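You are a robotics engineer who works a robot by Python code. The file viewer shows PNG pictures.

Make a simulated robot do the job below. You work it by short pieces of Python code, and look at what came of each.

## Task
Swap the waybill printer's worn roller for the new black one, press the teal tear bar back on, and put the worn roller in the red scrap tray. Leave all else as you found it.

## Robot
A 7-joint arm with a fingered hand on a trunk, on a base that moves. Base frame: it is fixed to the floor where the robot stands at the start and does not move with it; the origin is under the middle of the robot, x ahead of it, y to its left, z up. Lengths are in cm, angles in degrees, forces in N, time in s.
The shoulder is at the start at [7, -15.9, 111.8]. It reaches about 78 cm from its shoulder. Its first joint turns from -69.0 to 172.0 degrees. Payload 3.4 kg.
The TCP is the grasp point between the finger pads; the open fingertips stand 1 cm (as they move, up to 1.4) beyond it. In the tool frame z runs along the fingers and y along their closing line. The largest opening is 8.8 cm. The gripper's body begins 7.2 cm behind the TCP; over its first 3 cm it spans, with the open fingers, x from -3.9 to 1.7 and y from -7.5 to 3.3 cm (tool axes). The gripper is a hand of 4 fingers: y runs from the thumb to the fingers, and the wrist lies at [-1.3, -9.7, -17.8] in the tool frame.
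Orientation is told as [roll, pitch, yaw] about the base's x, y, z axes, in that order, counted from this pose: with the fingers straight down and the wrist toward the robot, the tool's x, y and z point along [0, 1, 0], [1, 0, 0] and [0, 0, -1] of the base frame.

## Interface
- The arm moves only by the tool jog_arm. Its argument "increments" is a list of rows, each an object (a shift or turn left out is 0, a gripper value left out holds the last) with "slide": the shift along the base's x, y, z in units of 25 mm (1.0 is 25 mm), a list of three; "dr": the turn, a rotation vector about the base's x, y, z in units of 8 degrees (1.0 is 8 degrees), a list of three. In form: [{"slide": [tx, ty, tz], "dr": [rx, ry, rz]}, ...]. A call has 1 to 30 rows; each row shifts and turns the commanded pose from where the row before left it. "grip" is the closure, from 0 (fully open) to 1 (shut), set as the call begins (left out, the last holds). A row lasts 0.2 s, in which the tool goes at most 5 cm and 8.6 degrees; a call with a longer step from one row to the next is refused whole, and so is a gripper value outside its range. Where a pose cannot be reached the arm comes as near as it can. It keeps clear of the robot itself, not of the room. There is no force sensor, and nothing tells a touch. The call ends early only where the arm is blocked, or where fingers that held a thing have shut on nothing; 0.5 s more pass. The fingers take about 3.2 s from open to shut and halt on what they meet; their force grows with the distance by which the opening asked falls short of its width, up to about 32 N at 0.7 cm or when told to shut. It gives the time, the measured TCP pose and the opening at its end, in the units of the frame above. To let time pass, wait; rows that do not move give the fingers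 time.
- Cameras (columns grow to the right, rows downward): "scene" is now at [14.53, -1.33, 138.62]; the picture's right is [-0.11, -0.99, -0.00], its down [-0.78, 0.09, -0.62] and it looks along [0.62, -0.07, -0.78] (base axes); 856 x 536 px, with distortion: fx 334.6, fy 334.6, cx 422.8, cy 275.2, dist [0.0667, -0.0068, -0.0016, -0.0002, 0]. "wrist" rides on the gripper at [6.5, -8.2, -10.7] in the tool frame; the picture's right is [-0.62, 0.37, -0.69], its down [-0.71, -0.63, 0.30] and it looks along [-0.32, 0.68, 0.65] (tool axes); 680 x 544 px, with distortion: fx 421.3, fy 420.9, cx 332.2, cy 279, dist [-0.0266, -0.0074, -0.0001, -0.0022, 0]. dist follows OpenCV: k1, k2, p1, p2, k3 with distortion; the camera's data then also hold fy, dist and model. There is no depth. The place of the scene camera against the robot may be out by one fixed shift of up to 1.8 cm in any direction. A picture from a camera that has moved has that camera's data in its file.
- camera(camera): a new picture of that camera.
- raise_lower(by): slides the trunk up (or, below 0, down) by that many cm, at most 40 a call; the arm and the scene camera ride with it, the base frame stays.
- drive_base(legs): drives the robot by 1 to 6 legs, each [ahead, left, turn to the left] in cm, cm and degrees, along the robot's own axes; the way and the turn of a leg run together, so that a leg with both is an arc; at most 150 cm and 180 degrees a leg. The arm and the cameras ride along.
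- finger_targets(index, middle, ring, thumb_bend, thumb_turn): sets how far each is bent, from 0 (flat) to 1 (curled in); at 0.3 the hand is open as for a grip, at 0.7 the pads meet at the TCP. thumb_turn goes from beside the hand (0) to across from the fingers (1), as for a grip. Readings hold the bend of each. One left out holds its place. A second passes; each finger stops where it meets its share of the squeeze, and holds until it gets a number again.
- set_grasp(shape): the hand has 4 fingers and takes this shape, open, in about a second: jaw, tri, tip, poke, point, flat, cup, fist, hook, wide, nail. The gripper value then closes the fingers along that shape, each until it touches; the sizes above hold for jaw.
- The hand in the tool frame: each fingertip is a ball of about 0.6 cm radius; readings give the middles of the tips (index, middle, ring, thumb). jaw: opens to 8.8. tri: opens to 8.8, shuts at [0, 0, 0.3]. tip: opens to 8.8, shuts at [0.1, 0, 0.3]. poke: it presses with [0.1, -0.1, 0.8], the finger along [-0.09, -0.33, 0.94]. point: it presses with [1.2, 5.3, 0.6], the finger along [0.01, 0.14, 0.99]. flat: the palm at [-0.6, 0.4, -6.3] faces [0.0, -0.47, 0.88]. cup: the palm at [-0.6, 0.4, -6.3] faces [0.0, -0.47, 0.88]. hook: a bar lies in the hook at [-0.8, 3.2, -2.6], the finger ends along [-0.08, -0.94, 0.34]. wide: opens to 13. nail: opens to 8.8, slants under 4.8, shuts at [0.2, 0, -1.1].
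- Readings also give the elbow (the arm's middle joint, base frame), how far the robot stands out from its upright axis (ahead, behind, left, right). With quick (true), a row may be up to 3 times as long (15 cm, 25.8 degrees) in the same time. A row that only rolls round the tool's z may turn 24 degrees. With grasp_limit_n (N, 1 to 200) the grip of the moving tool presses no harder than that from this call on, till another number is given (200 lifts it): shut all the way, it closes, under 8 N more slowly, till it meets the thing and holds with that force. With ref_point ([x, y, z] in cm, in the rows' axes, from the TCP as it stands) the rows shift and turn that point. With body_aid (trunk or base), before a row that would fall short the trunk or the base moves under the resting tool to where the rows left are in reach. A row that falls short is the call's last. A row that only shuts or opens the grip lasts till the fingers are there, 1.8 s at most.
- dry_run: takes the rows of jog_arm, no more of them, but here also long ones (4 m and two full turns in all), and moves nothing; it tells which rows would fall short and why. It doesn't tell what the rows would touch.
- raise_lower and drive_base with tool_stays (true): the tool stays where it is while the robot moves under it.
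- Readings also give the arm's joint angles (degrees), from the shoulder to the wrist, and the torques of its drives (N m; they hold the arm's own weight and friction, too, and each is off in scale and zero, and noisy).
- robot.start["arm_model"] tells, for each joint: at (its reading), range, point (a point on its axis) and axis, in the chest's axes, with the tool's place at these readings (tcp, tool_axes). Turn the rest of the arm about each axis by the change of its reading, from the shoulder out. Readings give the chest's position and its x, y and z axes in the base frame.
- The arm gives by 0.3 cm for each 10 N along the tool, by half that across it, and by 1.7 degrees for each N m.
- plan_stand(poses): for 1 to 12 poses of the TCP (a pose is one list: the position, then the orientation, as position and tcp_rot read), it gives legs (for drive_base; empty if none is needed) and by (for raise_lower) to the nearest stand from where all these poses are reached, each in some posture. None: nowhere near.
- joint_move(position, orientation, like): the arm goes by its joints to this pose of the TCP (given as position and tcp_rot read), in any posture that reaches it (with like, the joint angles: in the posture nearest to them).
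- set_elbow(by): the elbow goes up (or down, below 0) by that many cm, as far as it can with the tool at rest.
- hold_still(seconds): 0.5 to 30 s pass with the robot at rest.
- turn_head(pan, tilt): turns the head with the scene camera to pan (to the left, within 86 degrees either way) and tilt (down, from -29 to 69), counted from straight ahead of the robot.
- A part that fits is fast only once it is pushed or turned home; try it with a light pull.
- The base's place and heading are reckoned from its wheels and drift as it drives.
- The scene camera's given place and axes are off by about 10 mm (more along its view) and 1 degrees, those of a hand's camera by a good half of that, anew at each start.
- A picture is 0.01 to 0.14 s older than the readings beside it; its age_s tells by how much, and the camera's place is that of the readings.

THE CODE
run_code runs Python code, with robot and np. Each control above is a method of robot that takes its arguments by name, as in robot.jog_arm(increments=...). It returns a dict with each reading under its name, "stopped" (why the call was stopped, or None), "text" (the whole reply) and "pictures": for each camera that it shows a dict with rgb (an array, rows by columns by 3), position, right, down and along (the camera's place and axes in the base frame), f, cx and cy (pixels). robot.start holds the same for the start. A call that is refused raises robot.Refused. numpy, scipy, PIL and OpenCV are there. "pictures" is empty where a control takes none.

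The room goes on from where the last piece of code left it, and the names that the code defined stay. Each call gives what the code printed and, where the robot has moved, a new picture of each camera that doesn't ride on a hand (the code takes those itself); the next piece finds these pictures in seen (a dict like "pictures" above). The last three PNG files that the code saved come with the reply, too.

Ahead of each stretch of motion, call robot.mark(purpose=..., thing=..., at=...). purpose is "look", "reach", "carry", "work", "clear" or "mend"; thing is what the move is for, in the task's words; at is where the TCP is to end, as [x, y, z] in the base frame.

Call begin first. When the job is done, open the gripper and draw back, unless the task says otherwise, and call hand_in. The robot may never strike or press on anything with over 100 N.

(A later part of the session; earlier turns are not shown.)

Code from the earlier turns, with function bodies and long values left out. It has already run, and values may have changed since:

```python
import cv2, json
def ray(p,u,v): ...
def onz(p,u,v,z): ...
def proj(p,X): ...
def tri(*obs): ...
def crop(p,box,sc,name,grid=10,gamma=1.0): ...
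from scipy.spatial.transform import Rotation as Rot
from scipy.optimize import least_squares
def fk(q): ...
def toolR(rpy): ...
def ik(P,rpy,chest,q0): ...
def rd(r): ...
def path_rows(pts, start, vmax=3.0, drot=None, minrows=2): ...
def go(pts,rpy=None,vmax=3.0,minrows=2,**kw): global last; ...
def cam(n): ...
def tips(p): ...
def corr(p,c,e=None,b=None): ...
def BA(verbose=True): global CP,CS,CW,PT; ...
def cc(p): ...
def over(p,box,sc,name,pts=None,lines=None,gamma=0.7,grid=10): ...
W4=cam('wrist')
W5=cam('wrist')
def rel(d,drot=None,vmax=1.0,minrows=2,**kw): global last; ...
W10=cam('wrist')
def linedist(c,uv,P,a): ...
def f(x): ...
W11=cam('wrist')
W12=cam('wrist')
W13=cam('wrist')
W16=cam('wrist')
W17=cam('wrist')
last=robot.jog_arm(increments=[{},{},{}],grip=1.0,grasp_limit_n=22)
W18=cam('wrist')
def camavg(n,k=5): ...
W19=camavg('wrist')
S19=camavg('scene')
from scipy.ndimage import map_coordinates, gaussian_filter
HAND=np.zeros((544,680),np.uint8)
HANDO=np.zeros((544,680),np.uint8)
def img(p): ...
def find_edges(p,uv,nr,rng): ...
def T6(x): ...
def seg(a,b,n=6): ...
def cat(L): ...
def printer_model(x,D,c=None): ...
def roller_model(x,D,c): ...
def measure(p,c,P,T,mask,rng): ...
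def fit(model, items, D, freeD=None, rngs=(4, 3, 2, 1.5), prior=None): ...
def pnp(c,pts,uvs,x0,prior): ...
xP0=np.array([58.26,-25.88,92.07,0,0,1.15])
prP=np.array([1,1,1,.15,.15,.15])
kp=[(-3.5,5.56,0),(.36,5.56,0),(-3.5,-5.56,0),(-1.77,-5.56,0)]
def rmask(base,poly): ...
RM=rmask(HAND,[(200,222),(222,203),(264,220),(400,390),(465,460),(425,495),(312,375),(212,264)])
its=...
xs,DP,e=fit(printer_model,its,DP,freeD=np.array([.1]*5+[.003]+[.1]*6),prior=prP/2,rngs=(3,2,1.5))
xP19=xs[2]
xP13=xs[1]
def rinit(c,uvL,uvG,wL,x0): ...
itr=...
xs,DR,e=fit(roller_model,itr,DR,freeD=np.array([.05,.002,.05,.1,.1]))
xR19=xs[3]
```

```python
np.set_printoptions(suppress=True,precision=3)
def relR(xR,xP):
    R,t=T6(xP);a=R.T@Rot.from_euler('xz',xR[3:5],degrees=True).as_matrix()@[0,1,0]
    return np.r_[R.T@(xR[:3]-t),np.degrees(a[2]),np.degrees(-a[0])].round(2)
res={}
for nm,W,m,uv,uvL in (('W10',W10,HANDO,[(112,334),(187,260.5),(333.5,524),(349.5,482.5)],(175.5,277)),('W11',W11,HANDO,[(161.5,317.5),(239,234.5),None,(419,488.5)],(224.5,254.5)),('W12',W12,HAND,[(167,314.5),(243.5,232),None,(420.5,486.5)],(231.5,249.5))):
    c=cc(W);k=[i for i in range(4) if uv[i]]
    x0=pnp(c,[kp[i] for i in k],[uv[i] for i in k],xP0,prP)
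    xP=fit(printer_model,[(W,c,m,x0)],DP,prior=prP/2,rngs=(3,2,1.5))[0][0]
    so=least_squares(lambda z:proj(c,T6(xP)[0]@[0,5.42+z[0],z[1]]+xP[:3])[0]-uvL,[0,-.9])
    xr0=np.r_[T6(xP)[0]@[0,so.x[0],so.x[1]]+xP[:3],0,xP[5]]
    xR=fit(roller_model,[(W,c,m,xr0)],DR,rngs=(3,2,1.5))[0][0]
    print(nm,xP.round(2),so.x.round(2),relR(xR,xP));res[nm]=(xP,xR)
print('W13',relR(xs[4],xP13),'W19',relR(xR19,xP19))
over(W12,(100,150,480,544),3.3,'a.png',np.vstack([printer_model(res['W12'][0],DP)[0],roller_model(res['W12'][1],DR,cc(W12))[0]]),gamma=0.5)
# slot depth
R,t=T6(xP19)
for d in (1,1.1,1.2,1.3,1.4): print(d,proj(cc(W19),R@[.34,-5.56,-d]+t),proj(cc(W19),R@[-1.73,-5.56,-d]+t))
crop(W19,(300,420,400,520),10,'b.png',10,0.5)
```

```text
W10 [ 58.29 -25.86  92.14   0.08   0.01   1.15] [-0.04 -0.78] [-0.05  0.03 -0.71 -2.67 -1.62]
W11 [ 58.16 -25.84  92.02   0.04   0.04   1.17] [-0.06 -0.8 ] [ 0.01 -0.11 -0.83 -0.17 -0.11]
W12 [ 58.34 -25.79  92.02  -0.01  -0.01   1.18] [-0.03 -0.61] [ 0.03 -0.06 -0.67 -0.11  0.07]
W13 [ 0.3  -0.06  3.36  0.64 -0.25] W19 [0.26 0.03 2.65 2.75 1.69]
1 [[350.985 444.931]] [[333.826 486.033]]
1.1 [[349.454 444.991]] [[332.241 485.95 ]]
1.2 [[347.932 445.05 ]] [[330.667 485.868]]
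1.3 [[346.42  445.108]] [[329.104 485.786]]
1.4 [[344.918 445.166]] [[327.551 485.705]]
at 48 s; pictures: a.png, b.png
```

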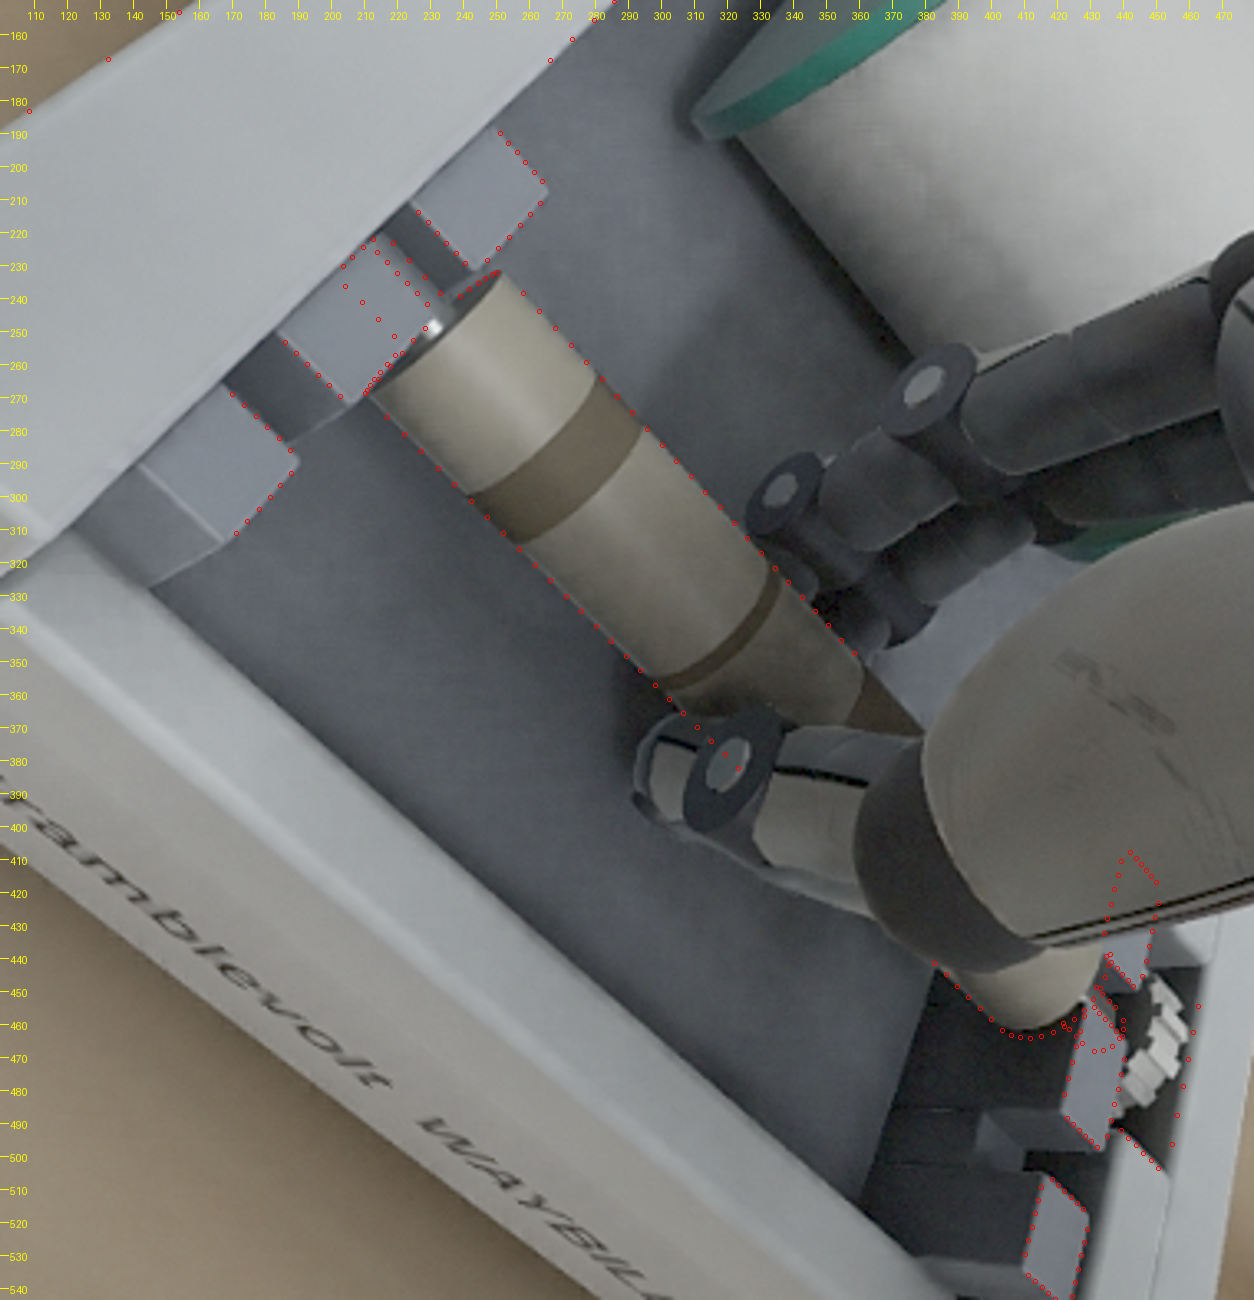

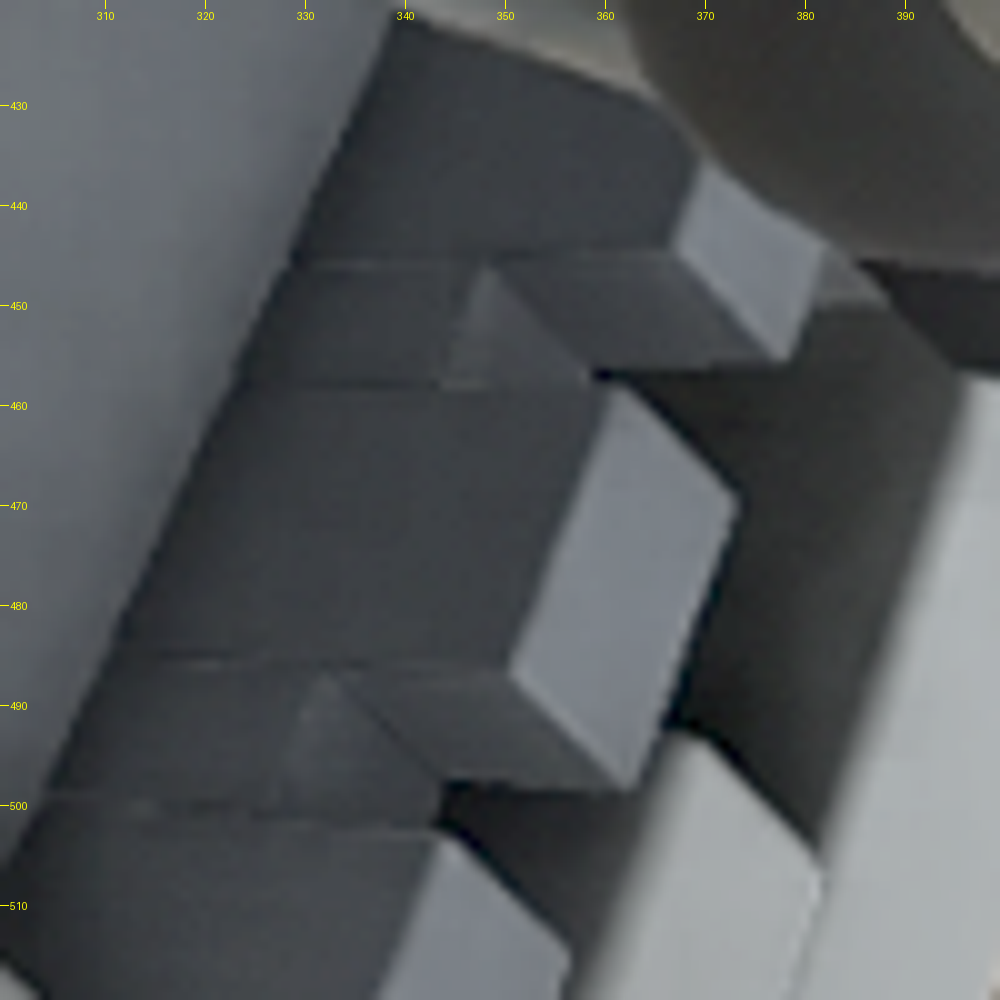

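```python
def follow(xR,cold,cnew):
    # carry an in-hand pose from one camera pose to the next
    A=lambda c:np.array([c['right'],c['down'],c['along']]).T
    Rd=A(cnew)@A(cold).T;t=Rd@(xR[:3]-cold['position'])+cnew['position']
    if len(xR)==6: return np.r_[t,np.degrees(Rot.from_matrix(Rd@T6(xR)[0]).as_rotvec())]
    a=Rd@Rot.from_euler('xz',xR[3:5],degrees=True).as_matrix()@[0,1,0]
    return np.r_[t,np.degrees(np.arcsin(a[2])),np.degrees(np.arctan2(-a[0],a[1]))]
xPm=np.array([58.27,-25.85,92.06,0.03,0.02,1.15])
def fitP(W,mask):
    c=cc(W);best=None
    for d in ((0,0,0),(.15,0,0),(-.15,0,0),(0,.15,0),(0,-.15,0),(0,0,.2),(0,0,-.2)):
        x=fit(printer_model,[(W,c,mask,xPm+np.r_[d,0,0,0])],DP,prior=prP/1.5,rngs=(5,3,2,1.5))[0][0]
        P,T=printer_model(x,DP);e,nr,ok=measure(W,c,P,T,mask,2);sc=(ok&(np.linalg.norm(proj(c,P)-e,axis=1)<.6)).sum()
        if best is None or sc>best[0]: best=(sc,x)
    return best[1]
def lookR(name='a.png'):
    global xRl,cl
    W=camavg('wrist',4);c=cc(W);xP=fitP(W,RM)
    xR=fit(roller_model,[(W,c,HAND,follow(xRl,cl,c))],DR)[0][0]
    print('printer',xP.round(2),'roller rel',relR(xR,xP),'if rigid in hand',relR(follow(xR19,cc(W19),c),xP))
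    xRl,cl=xR,c
    over(W,(80,170,480,544),3.3,name,np.vstack([printer_model(xP,DP)[0],roller_model(xR,DR,c)[0]]),gamma=0.5);return W
xRl,cl=xR19,cc(W19)
robot.mark(purpose='carry',thing='new black roller',at=[58.0,-25.95,91.0])
rel([-.25,-.03,-1.4],drot=[-2.7,0,-1.65],vmax=0.5)
W20=lookR()
```

```text
{'stopped': None, 'clock': 49.8, 'position': [57.96, -25.82, 93.18], 'tcp_rot': [-3.3, 0.3, 1.3], 'width': 1.02, 'bend': [0.68, 0.68, 1.0, 0.64, 1.0], 'fingertips': [[0.75, 0.92, 0.3], [-0.85, 0.86, 0.24], [-2.13, -0.36, -5.51], [-0.05, -1.13, 0.22]], 'joint angles': [116.4, 69.9, 59.6, 125.2, -119.9, -62.4, 61.4], 'joint torques': [7.53, -2.76, 5.66, -0.55, -0.39, 0.26, 0.07], 'chest position': [10.19, -6.24, 111.67]}
printer [ 58.28 -25.8   92.15  -0.01  -0.01   1.09] roller rel [ 0.    0.06  1.3  -1.39 -0.47] if rigid in hand [0.01 0.06 1.28 0.3  0.42]
at 50 s; pictures: scene, a.png
```

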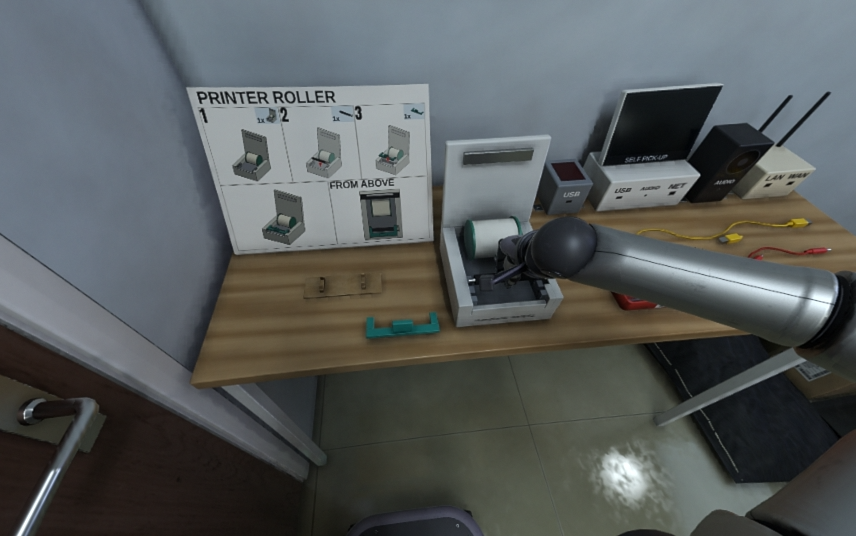

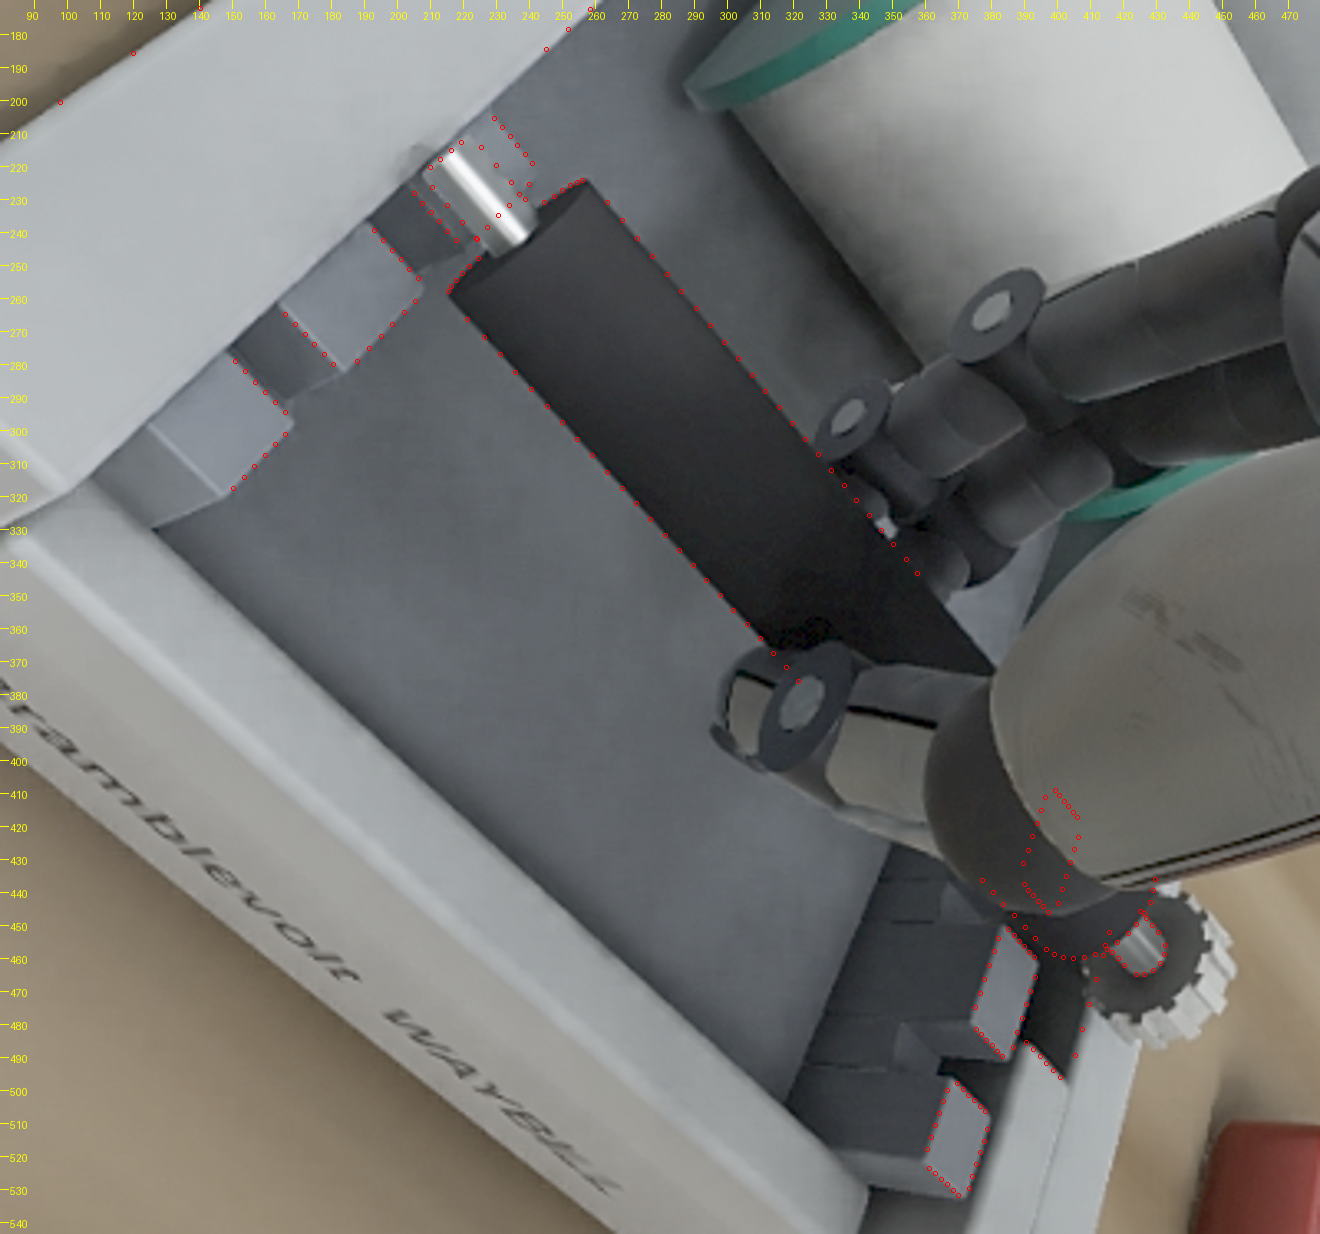

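```python
rel([[0,-.09,-.25],[0,-.09,-.85]],drot=[0.9,0,0.25],vmax=0.35)
W21=lookR()
```

```text
{'stopped': None, 'clock': 50.8, 'position': [57.97, -25.99, 92.29], 'tcp_rot': [-2.9, 0.7, 1.6], 'width': 1.02, 'bend': [0.68, 0.68, 1.0, 0.64, 1.0], 'fingertips': [[0.75, 0.92, 0.3], [-0.85, 0.86, 0.24], [-2.13, -0.36, -5.51], [-0.05, -1.13, 0.22]], 'joint angles': [115.6, 70.2, 58.9, 124.8, -120.5, -61.1, 61.5], 'joint torques': [7.52, -1.75, 5.64, -0.54, -0.38, 0.31, 0.01], 'chest position': [10.2, -6.23, 111.67]}
printer [ 58.27 -25.84  91.95   0.06  -0.03   1.06] roller rel [-0.04 -0.08  0.45 -0.86 -0.47] if rigid in hand [-0.03 -0.08  0.44  0.85  0.44]
at 51 s; pictures: scene, a.png
```

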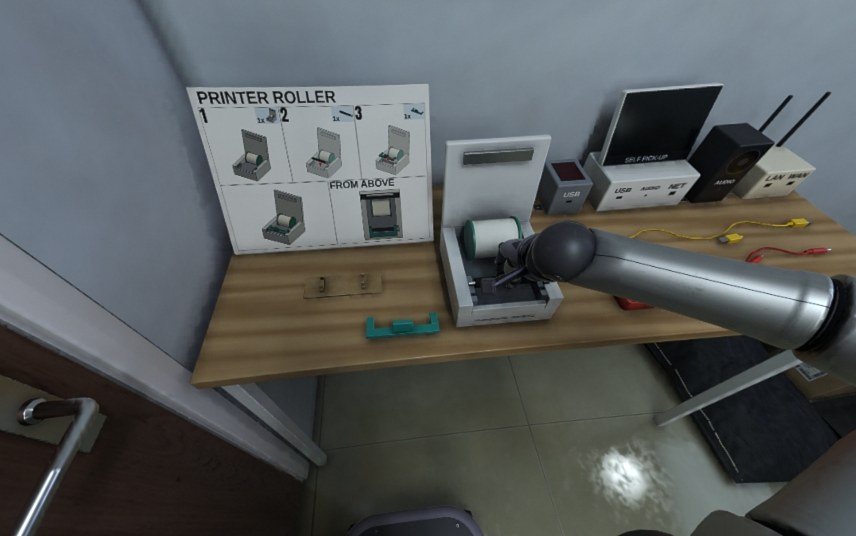

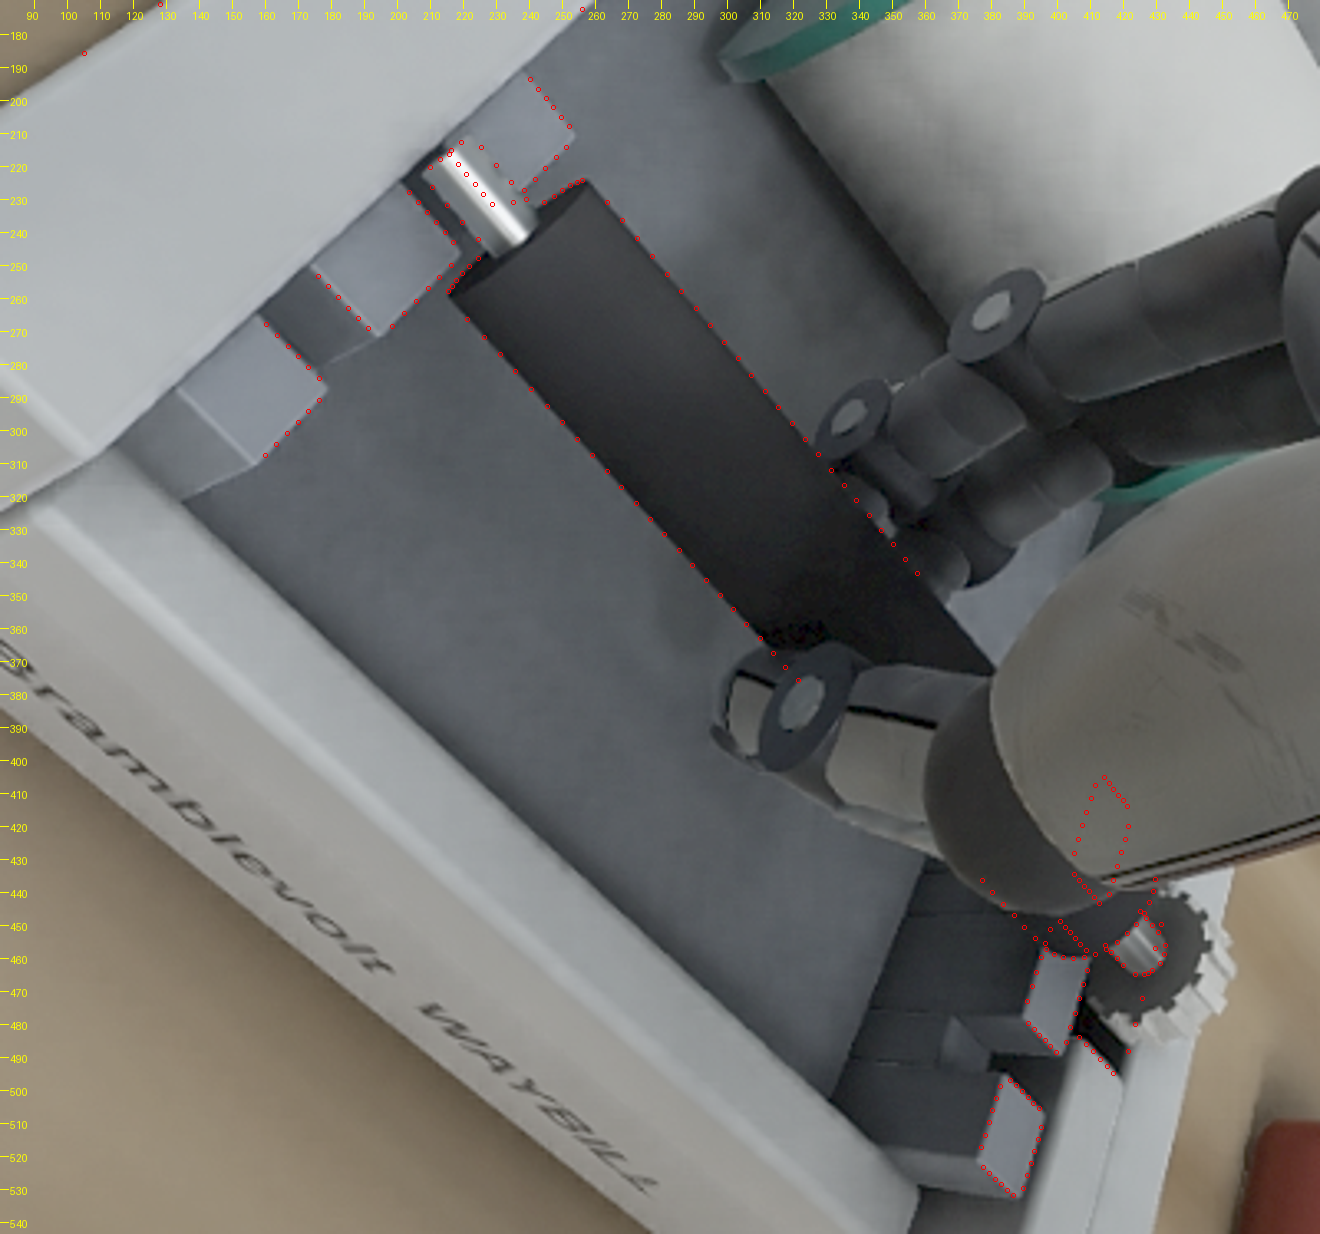

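```python
robot.mark(purpose='work',thing='new black roller',at=[58.0,-25.96,90.8])
rel([[.03,.03,-.25],[.03,.03,-1.5]],drot=[0.4,0,0.1],vmax=0.35)
W22=lookR()
crop(W22,(370,410,480,520),9,'b.png',10,0.5)
crop(W12,(370,410,480,520),9,'c.png',10,0.5)
```

```text
{'stopped': None, 'clock': 52.5, 'position': [58.01, -26.0, 90.87], 'tcp_rot': [-2.1, 0.6, 1.5], 'width': 1.04, 'bend': [0.68, 0.68, 1.0, 0.64, 1.0], 'fingertips': [[0.75, 0.92, 0.3], [-0.79, 0.89, 0.2], [-2.13, -0.36, -5.51], [-0.05, -1.13, 0.22]], 'joint angles': [114.0, 70.0, 57.8, 124.5, -122.7, -59.0, 63.0], 'joint torques': [6.64, -2.54, 4.75, -0.16, -0.02, 0.15, 0.06], 'chest position': [10.22, -6.24, 111.67]}
printer [ 58.26 -26.1   91.97  -0.05  -0.03   1.05] roller rel [ 0.06 -0.07 -0.91 -0.72  0.12] if rigid in hand [ 0.03 -0.06 -0.98  1.43  0.53]
at 52 s; pictures: scene, a.png, b.png, c.png
```

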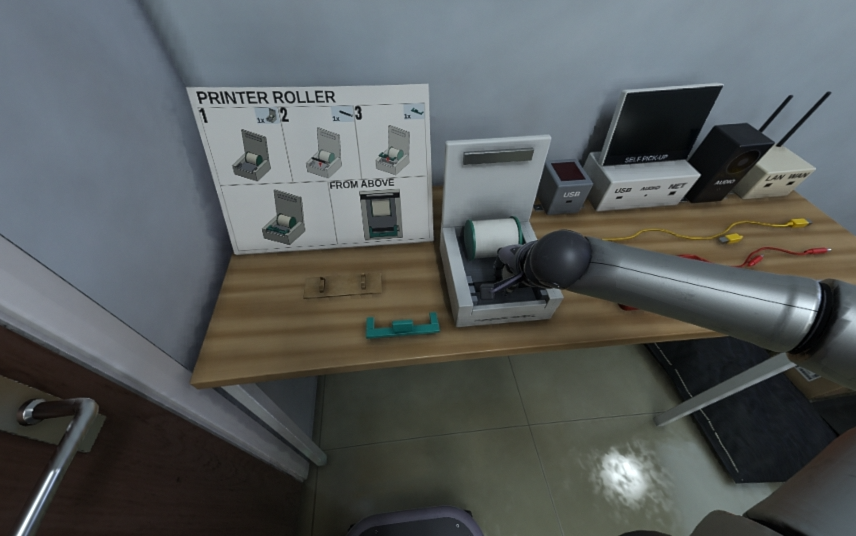

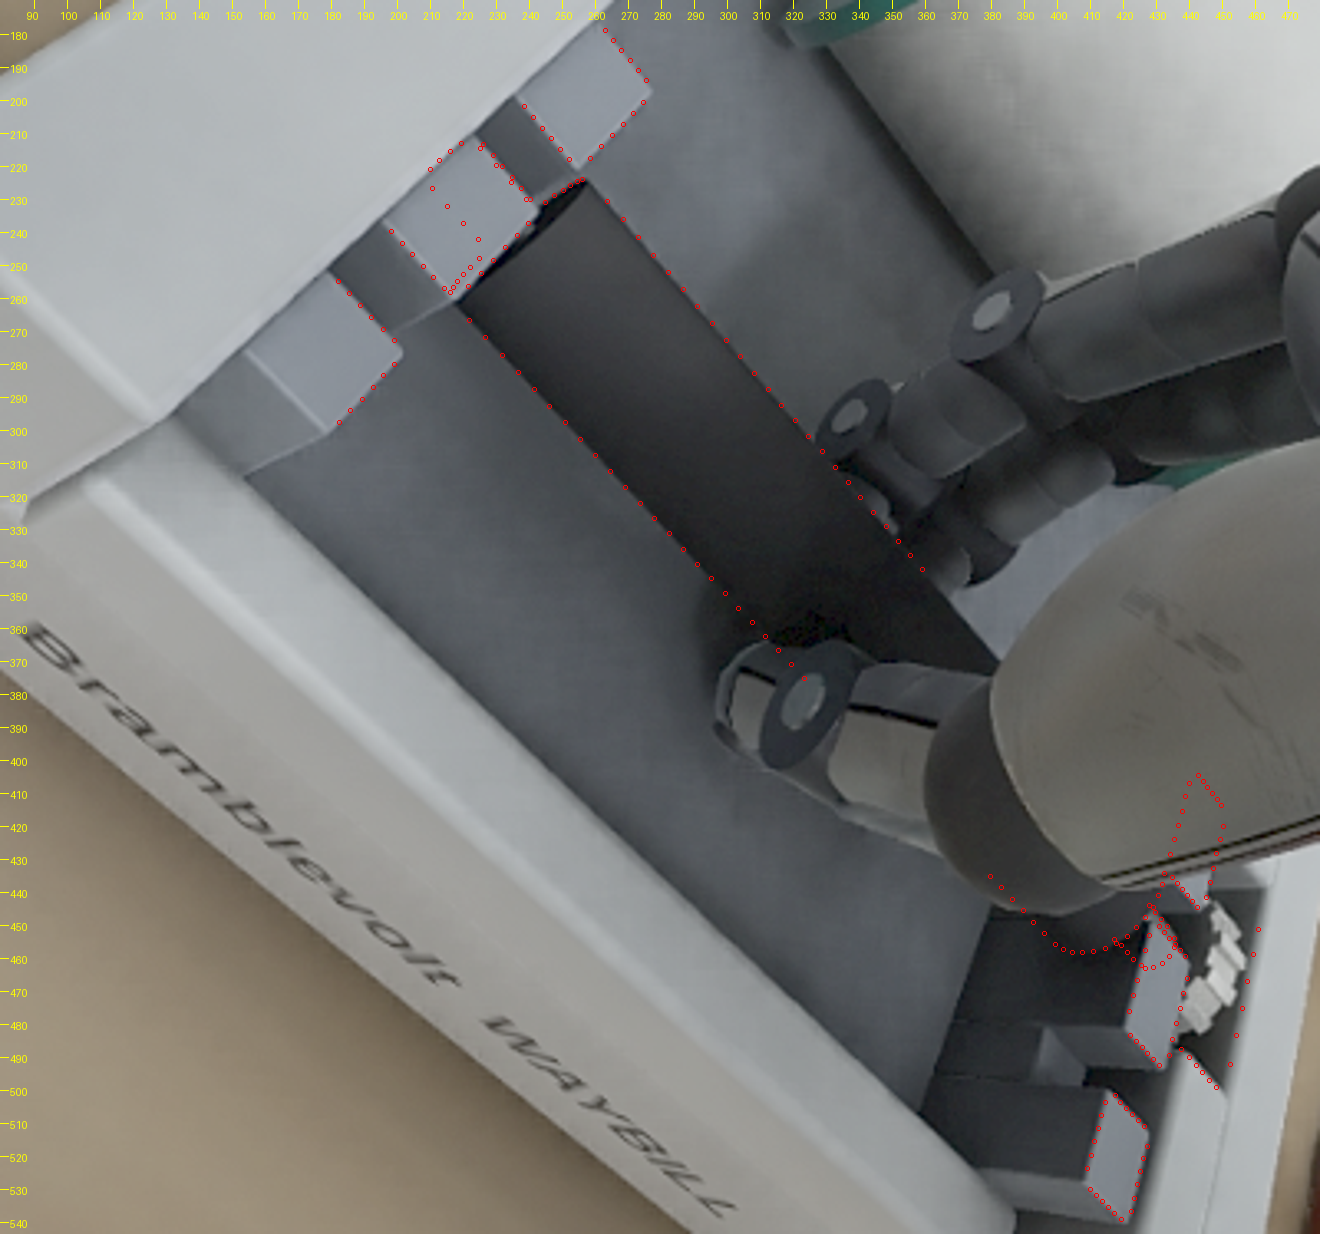

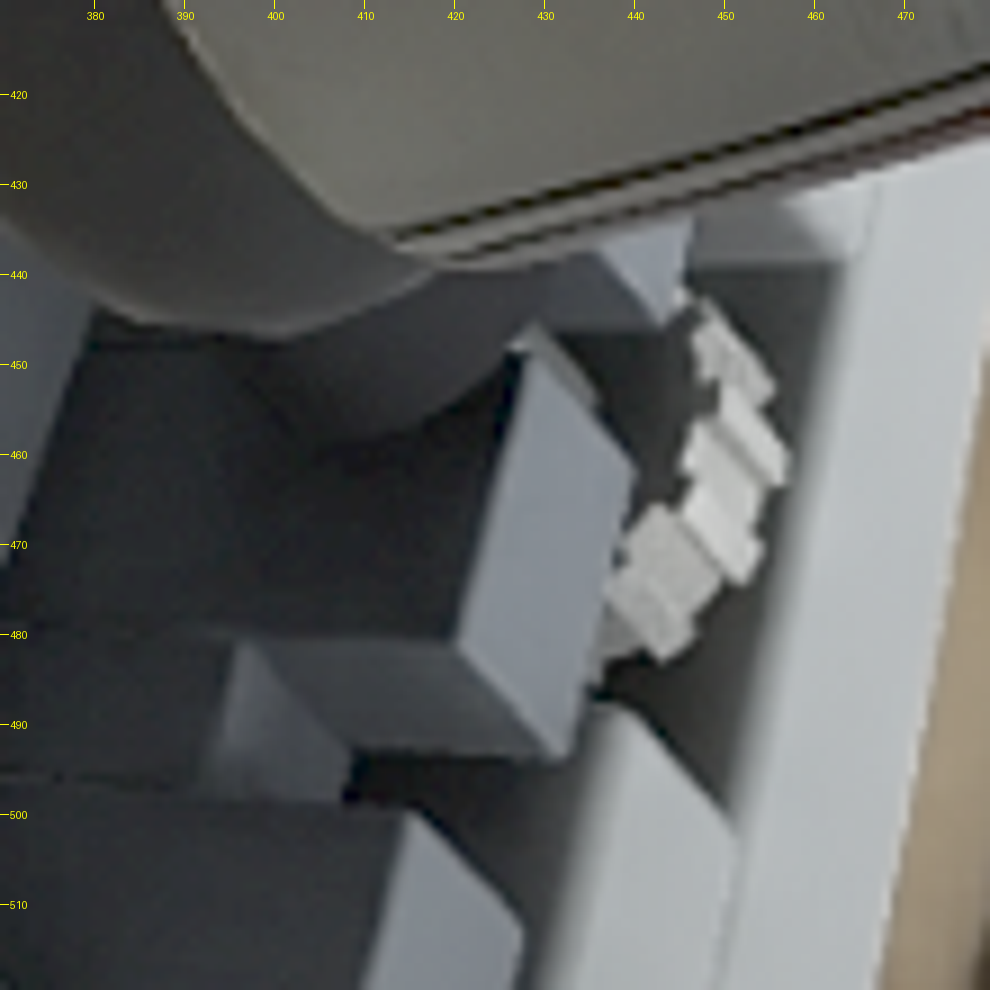

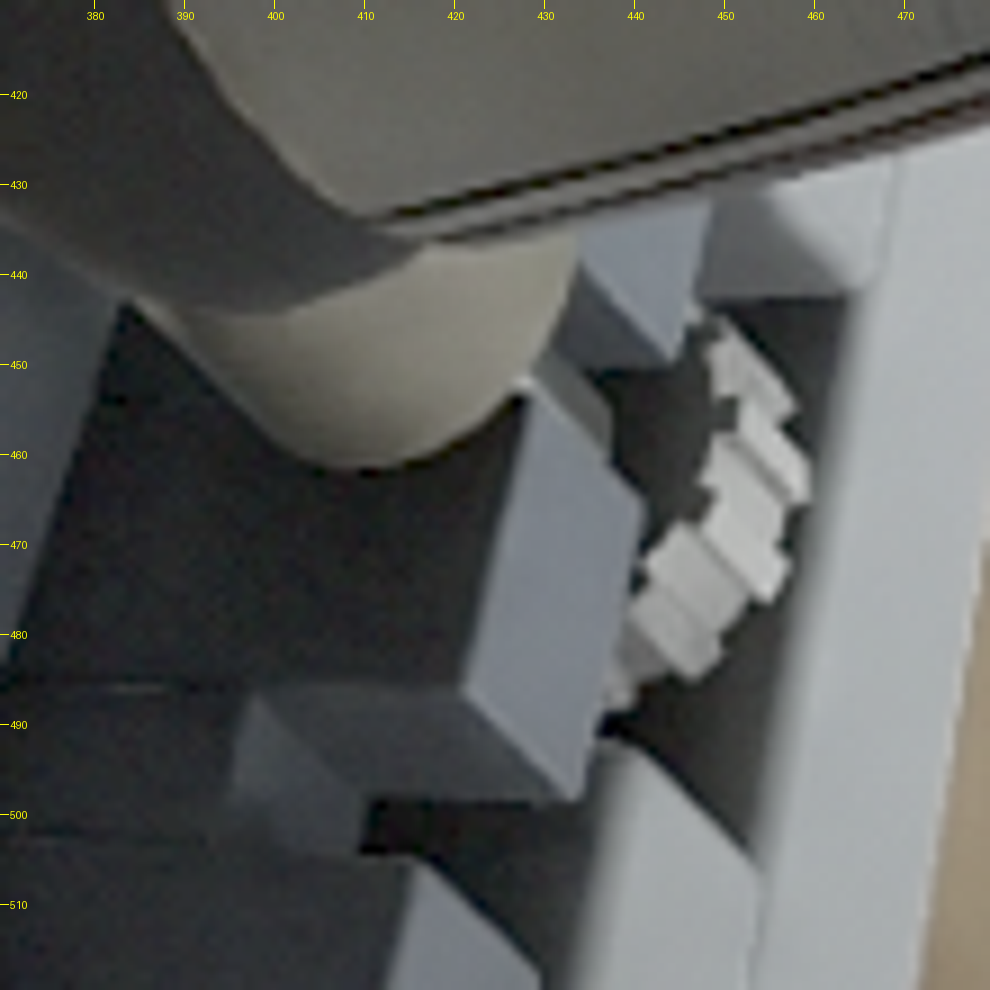

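```python
def jac(q):
    q=np.array(q,float);J=[]
    for i in range(7):
        d=np.zeros(7);d[i]=.01;J.append((fk(q+d)[0]-fk(q-d)[0])/100/np.radians(.02))
    return np.array(J)
SG=np.array([.4,.5,.25,.25,.07,.07,.04])
def force(r,base):
    dt=np.array(r['joint torques'])-base
    return np.linalg.lstsq(-jac(r['joint angles'])/SG[:,None],dt/SG,rcond=None)[0].round(1)
bR=np.mean([W['rd']['joint torques'] for W in(W20,W21)],0)
print('now',force(last,bR),'worn gripped',force(W12['rd'],np.array(W11['rd']['joint torques'])),'tab gripped',force(W5['rd'],np.array(W4['rd']['joint torques'])))
rel([0,0,-.3],vmax=0.2);print(force(last,bR))
W23=lookR()
```

```text
now [ 1.4 -0.3  1.8] worn gripped [-2.  -0.2 -2.3] tab gripped [ 1.8 -0.   2. ]
{'stopped': None, 'clock': 53.2, 'position': [57.92, -25.92, 90.72], 'tcp_rot': [-2.1, 0.6, 1.5], 'width': 1.05, 'bend': [0.68, 0.68, 1.0, 0.64, 1.0], 'fingertips': [[0.75, 0.92, 0.3], [-0.73, 0.92, 0.2], [-2.13, -0.36, -5.51], [-0.05, -1.13, 0.22]], 'joint angles': [113.7, 69.9, 57.6, 124.4, -123.0, -58.7, 63.2], 'joint torques': [5.52, -2.55, 3.76, 0.04, 0.18, 0.14, 0.04], 'chest position': [10.19, -6.23, 111.67]}
[ 1.1 -0.8  4.7]
printer [ 58.35 -25.92  92.01  -0.04  -0.02   1.21] roller rel [ 0.06 -0.06 -1.02  0.13 -0.05] if rigid in hand [ 0.03 -0.03 -1.12  1.47  0.5 ]
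at 53 s; pictures: scene, a.png
```

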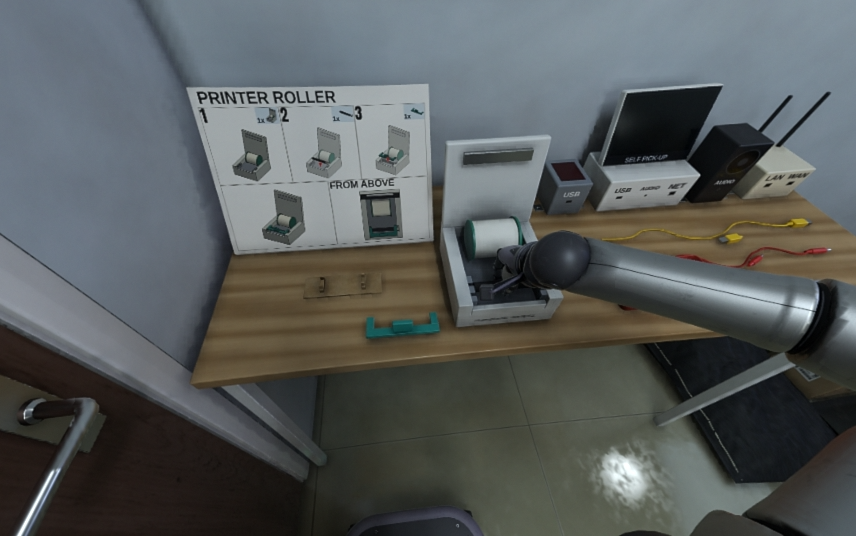

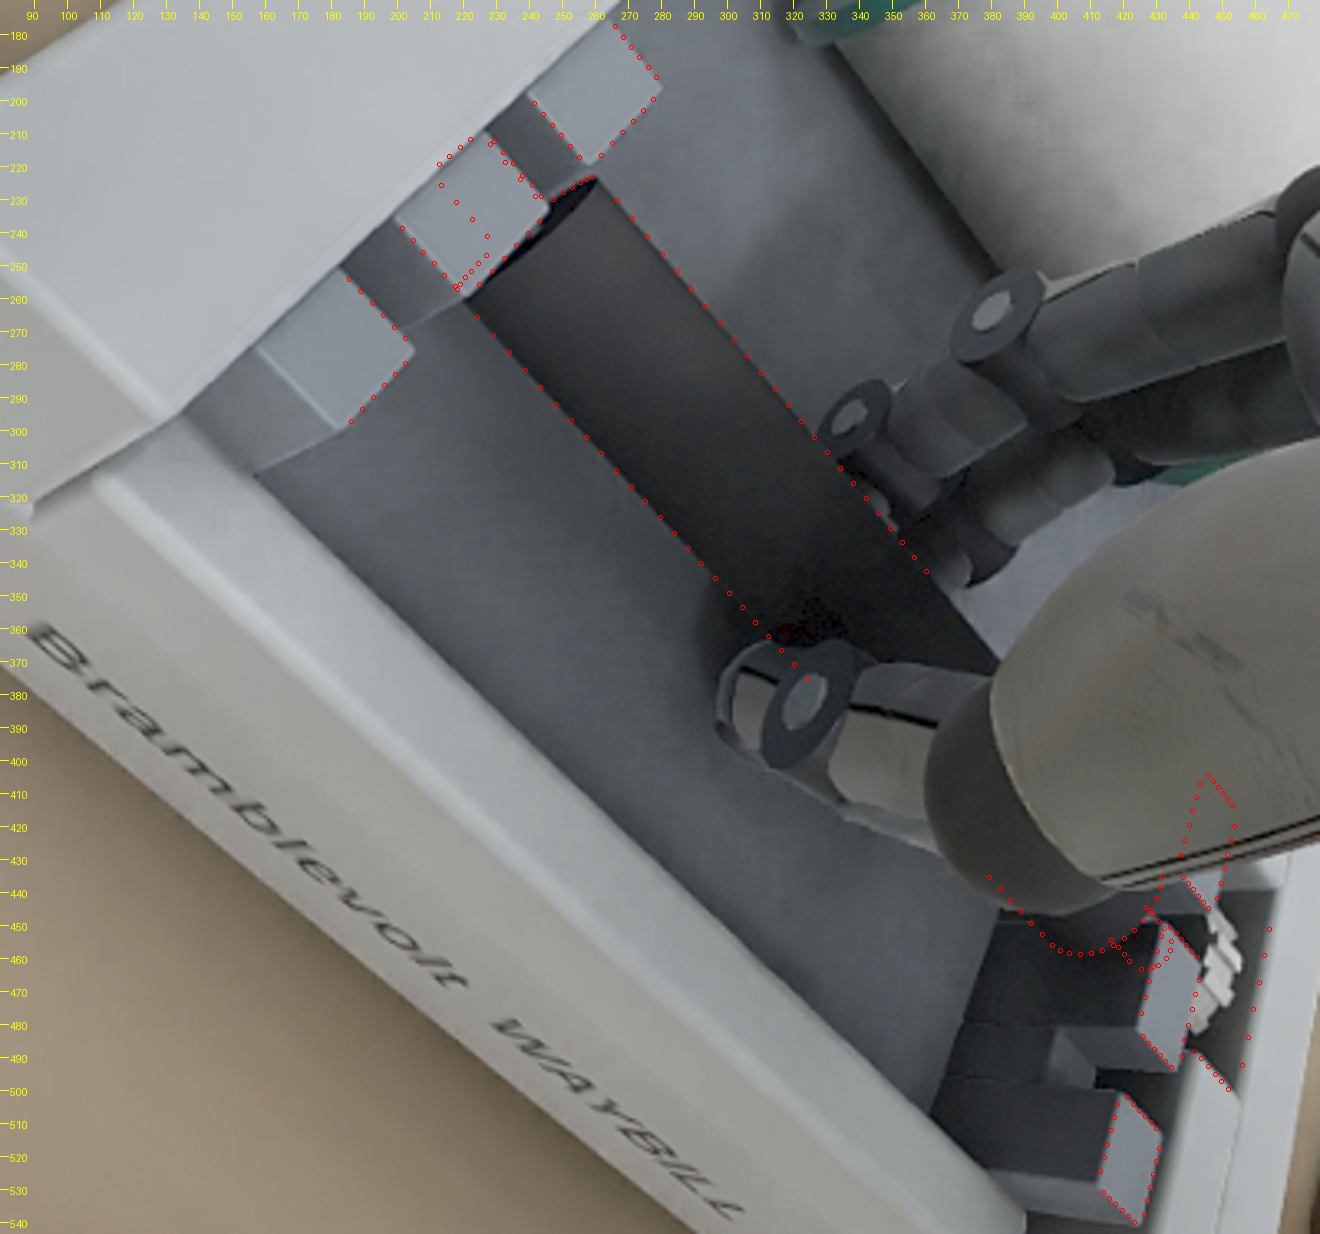

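```python
rel([0,0,-.3],vmax=0.2);print(force(last,bR))
W24=lookR('b.png')
rel([0,0,.95],vmax=0.35);print(force(last,bR))
W25=lookR()
```

```text
{'stopped': None, 'clock': 54.3, 'position': [57.97, -25.81, 90.38], 'tcp_rot': [-2.1, 0.6, 1.5], 'width': 1.04, 'bend': [0.7, 0.7, 1.0, 0.65, 1.0], 'fingertips': [[0.67, 0.84, 0.21], [-0.61, 0.81, 0.2], [-2.13, -0.36, -5.51], [-0.09, -0.82, 0.08]], 'joint angles': [113.3, 69.8, 57.4, 124.4, -123.7, -58.4, 63.7], 'joint torques': [5.74, -2.06, 4.26, 0.2, -0.04, 0.08, 0.0], 'chest position': [10.16, -6.23, 111.66]}
[ 1.3 -0.1  3.1]
printer [ 58.33 -25.93  92.01   0.03  -0.02   1.08] roller rel [-0.02 -0.11 -1.14  0.74  0.47] if rigid in hand [-0.04  0.   -1.46  1.44  0.51]
{'stopped': None, 'clock': 56.7, 'position': [58.14, -26.04, 91.11], 'tcp_rot': [-2.2, 0.8, 1.5], 'width': 0.38, 'bend': [0.71, 0.74, 1.0, 0.68, 1.0], 'fingertips': [[0.77, 0.31, 0.19], [-0.65, -0.2, -0.17], [-2.13, -0.33, -5.49], [0.18, -0.19, 0.0]], 'joint angles': [114.4, 69.7, 57.7, 124.3, -122.2, -59.3, 62.9], 'joint torques': [7.83, -3.71, 6.53, 0.85, 0.04, 1.1, 0.17], 'chest position': [10.16, -6.59, 111.62]}
[ 0.6 -4.5 -1.1]
printer [ 58.29 -25.96  91.98  -0.12  -0.03   1.15] roller rel [ 0.42 -0.1  -0.63 -4.32 -2.19] if rigid in hand [ 0.11 -0.11 -0.74  1.45  0.37]
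at 57 s; pictures: scene, b.png, a.png
```

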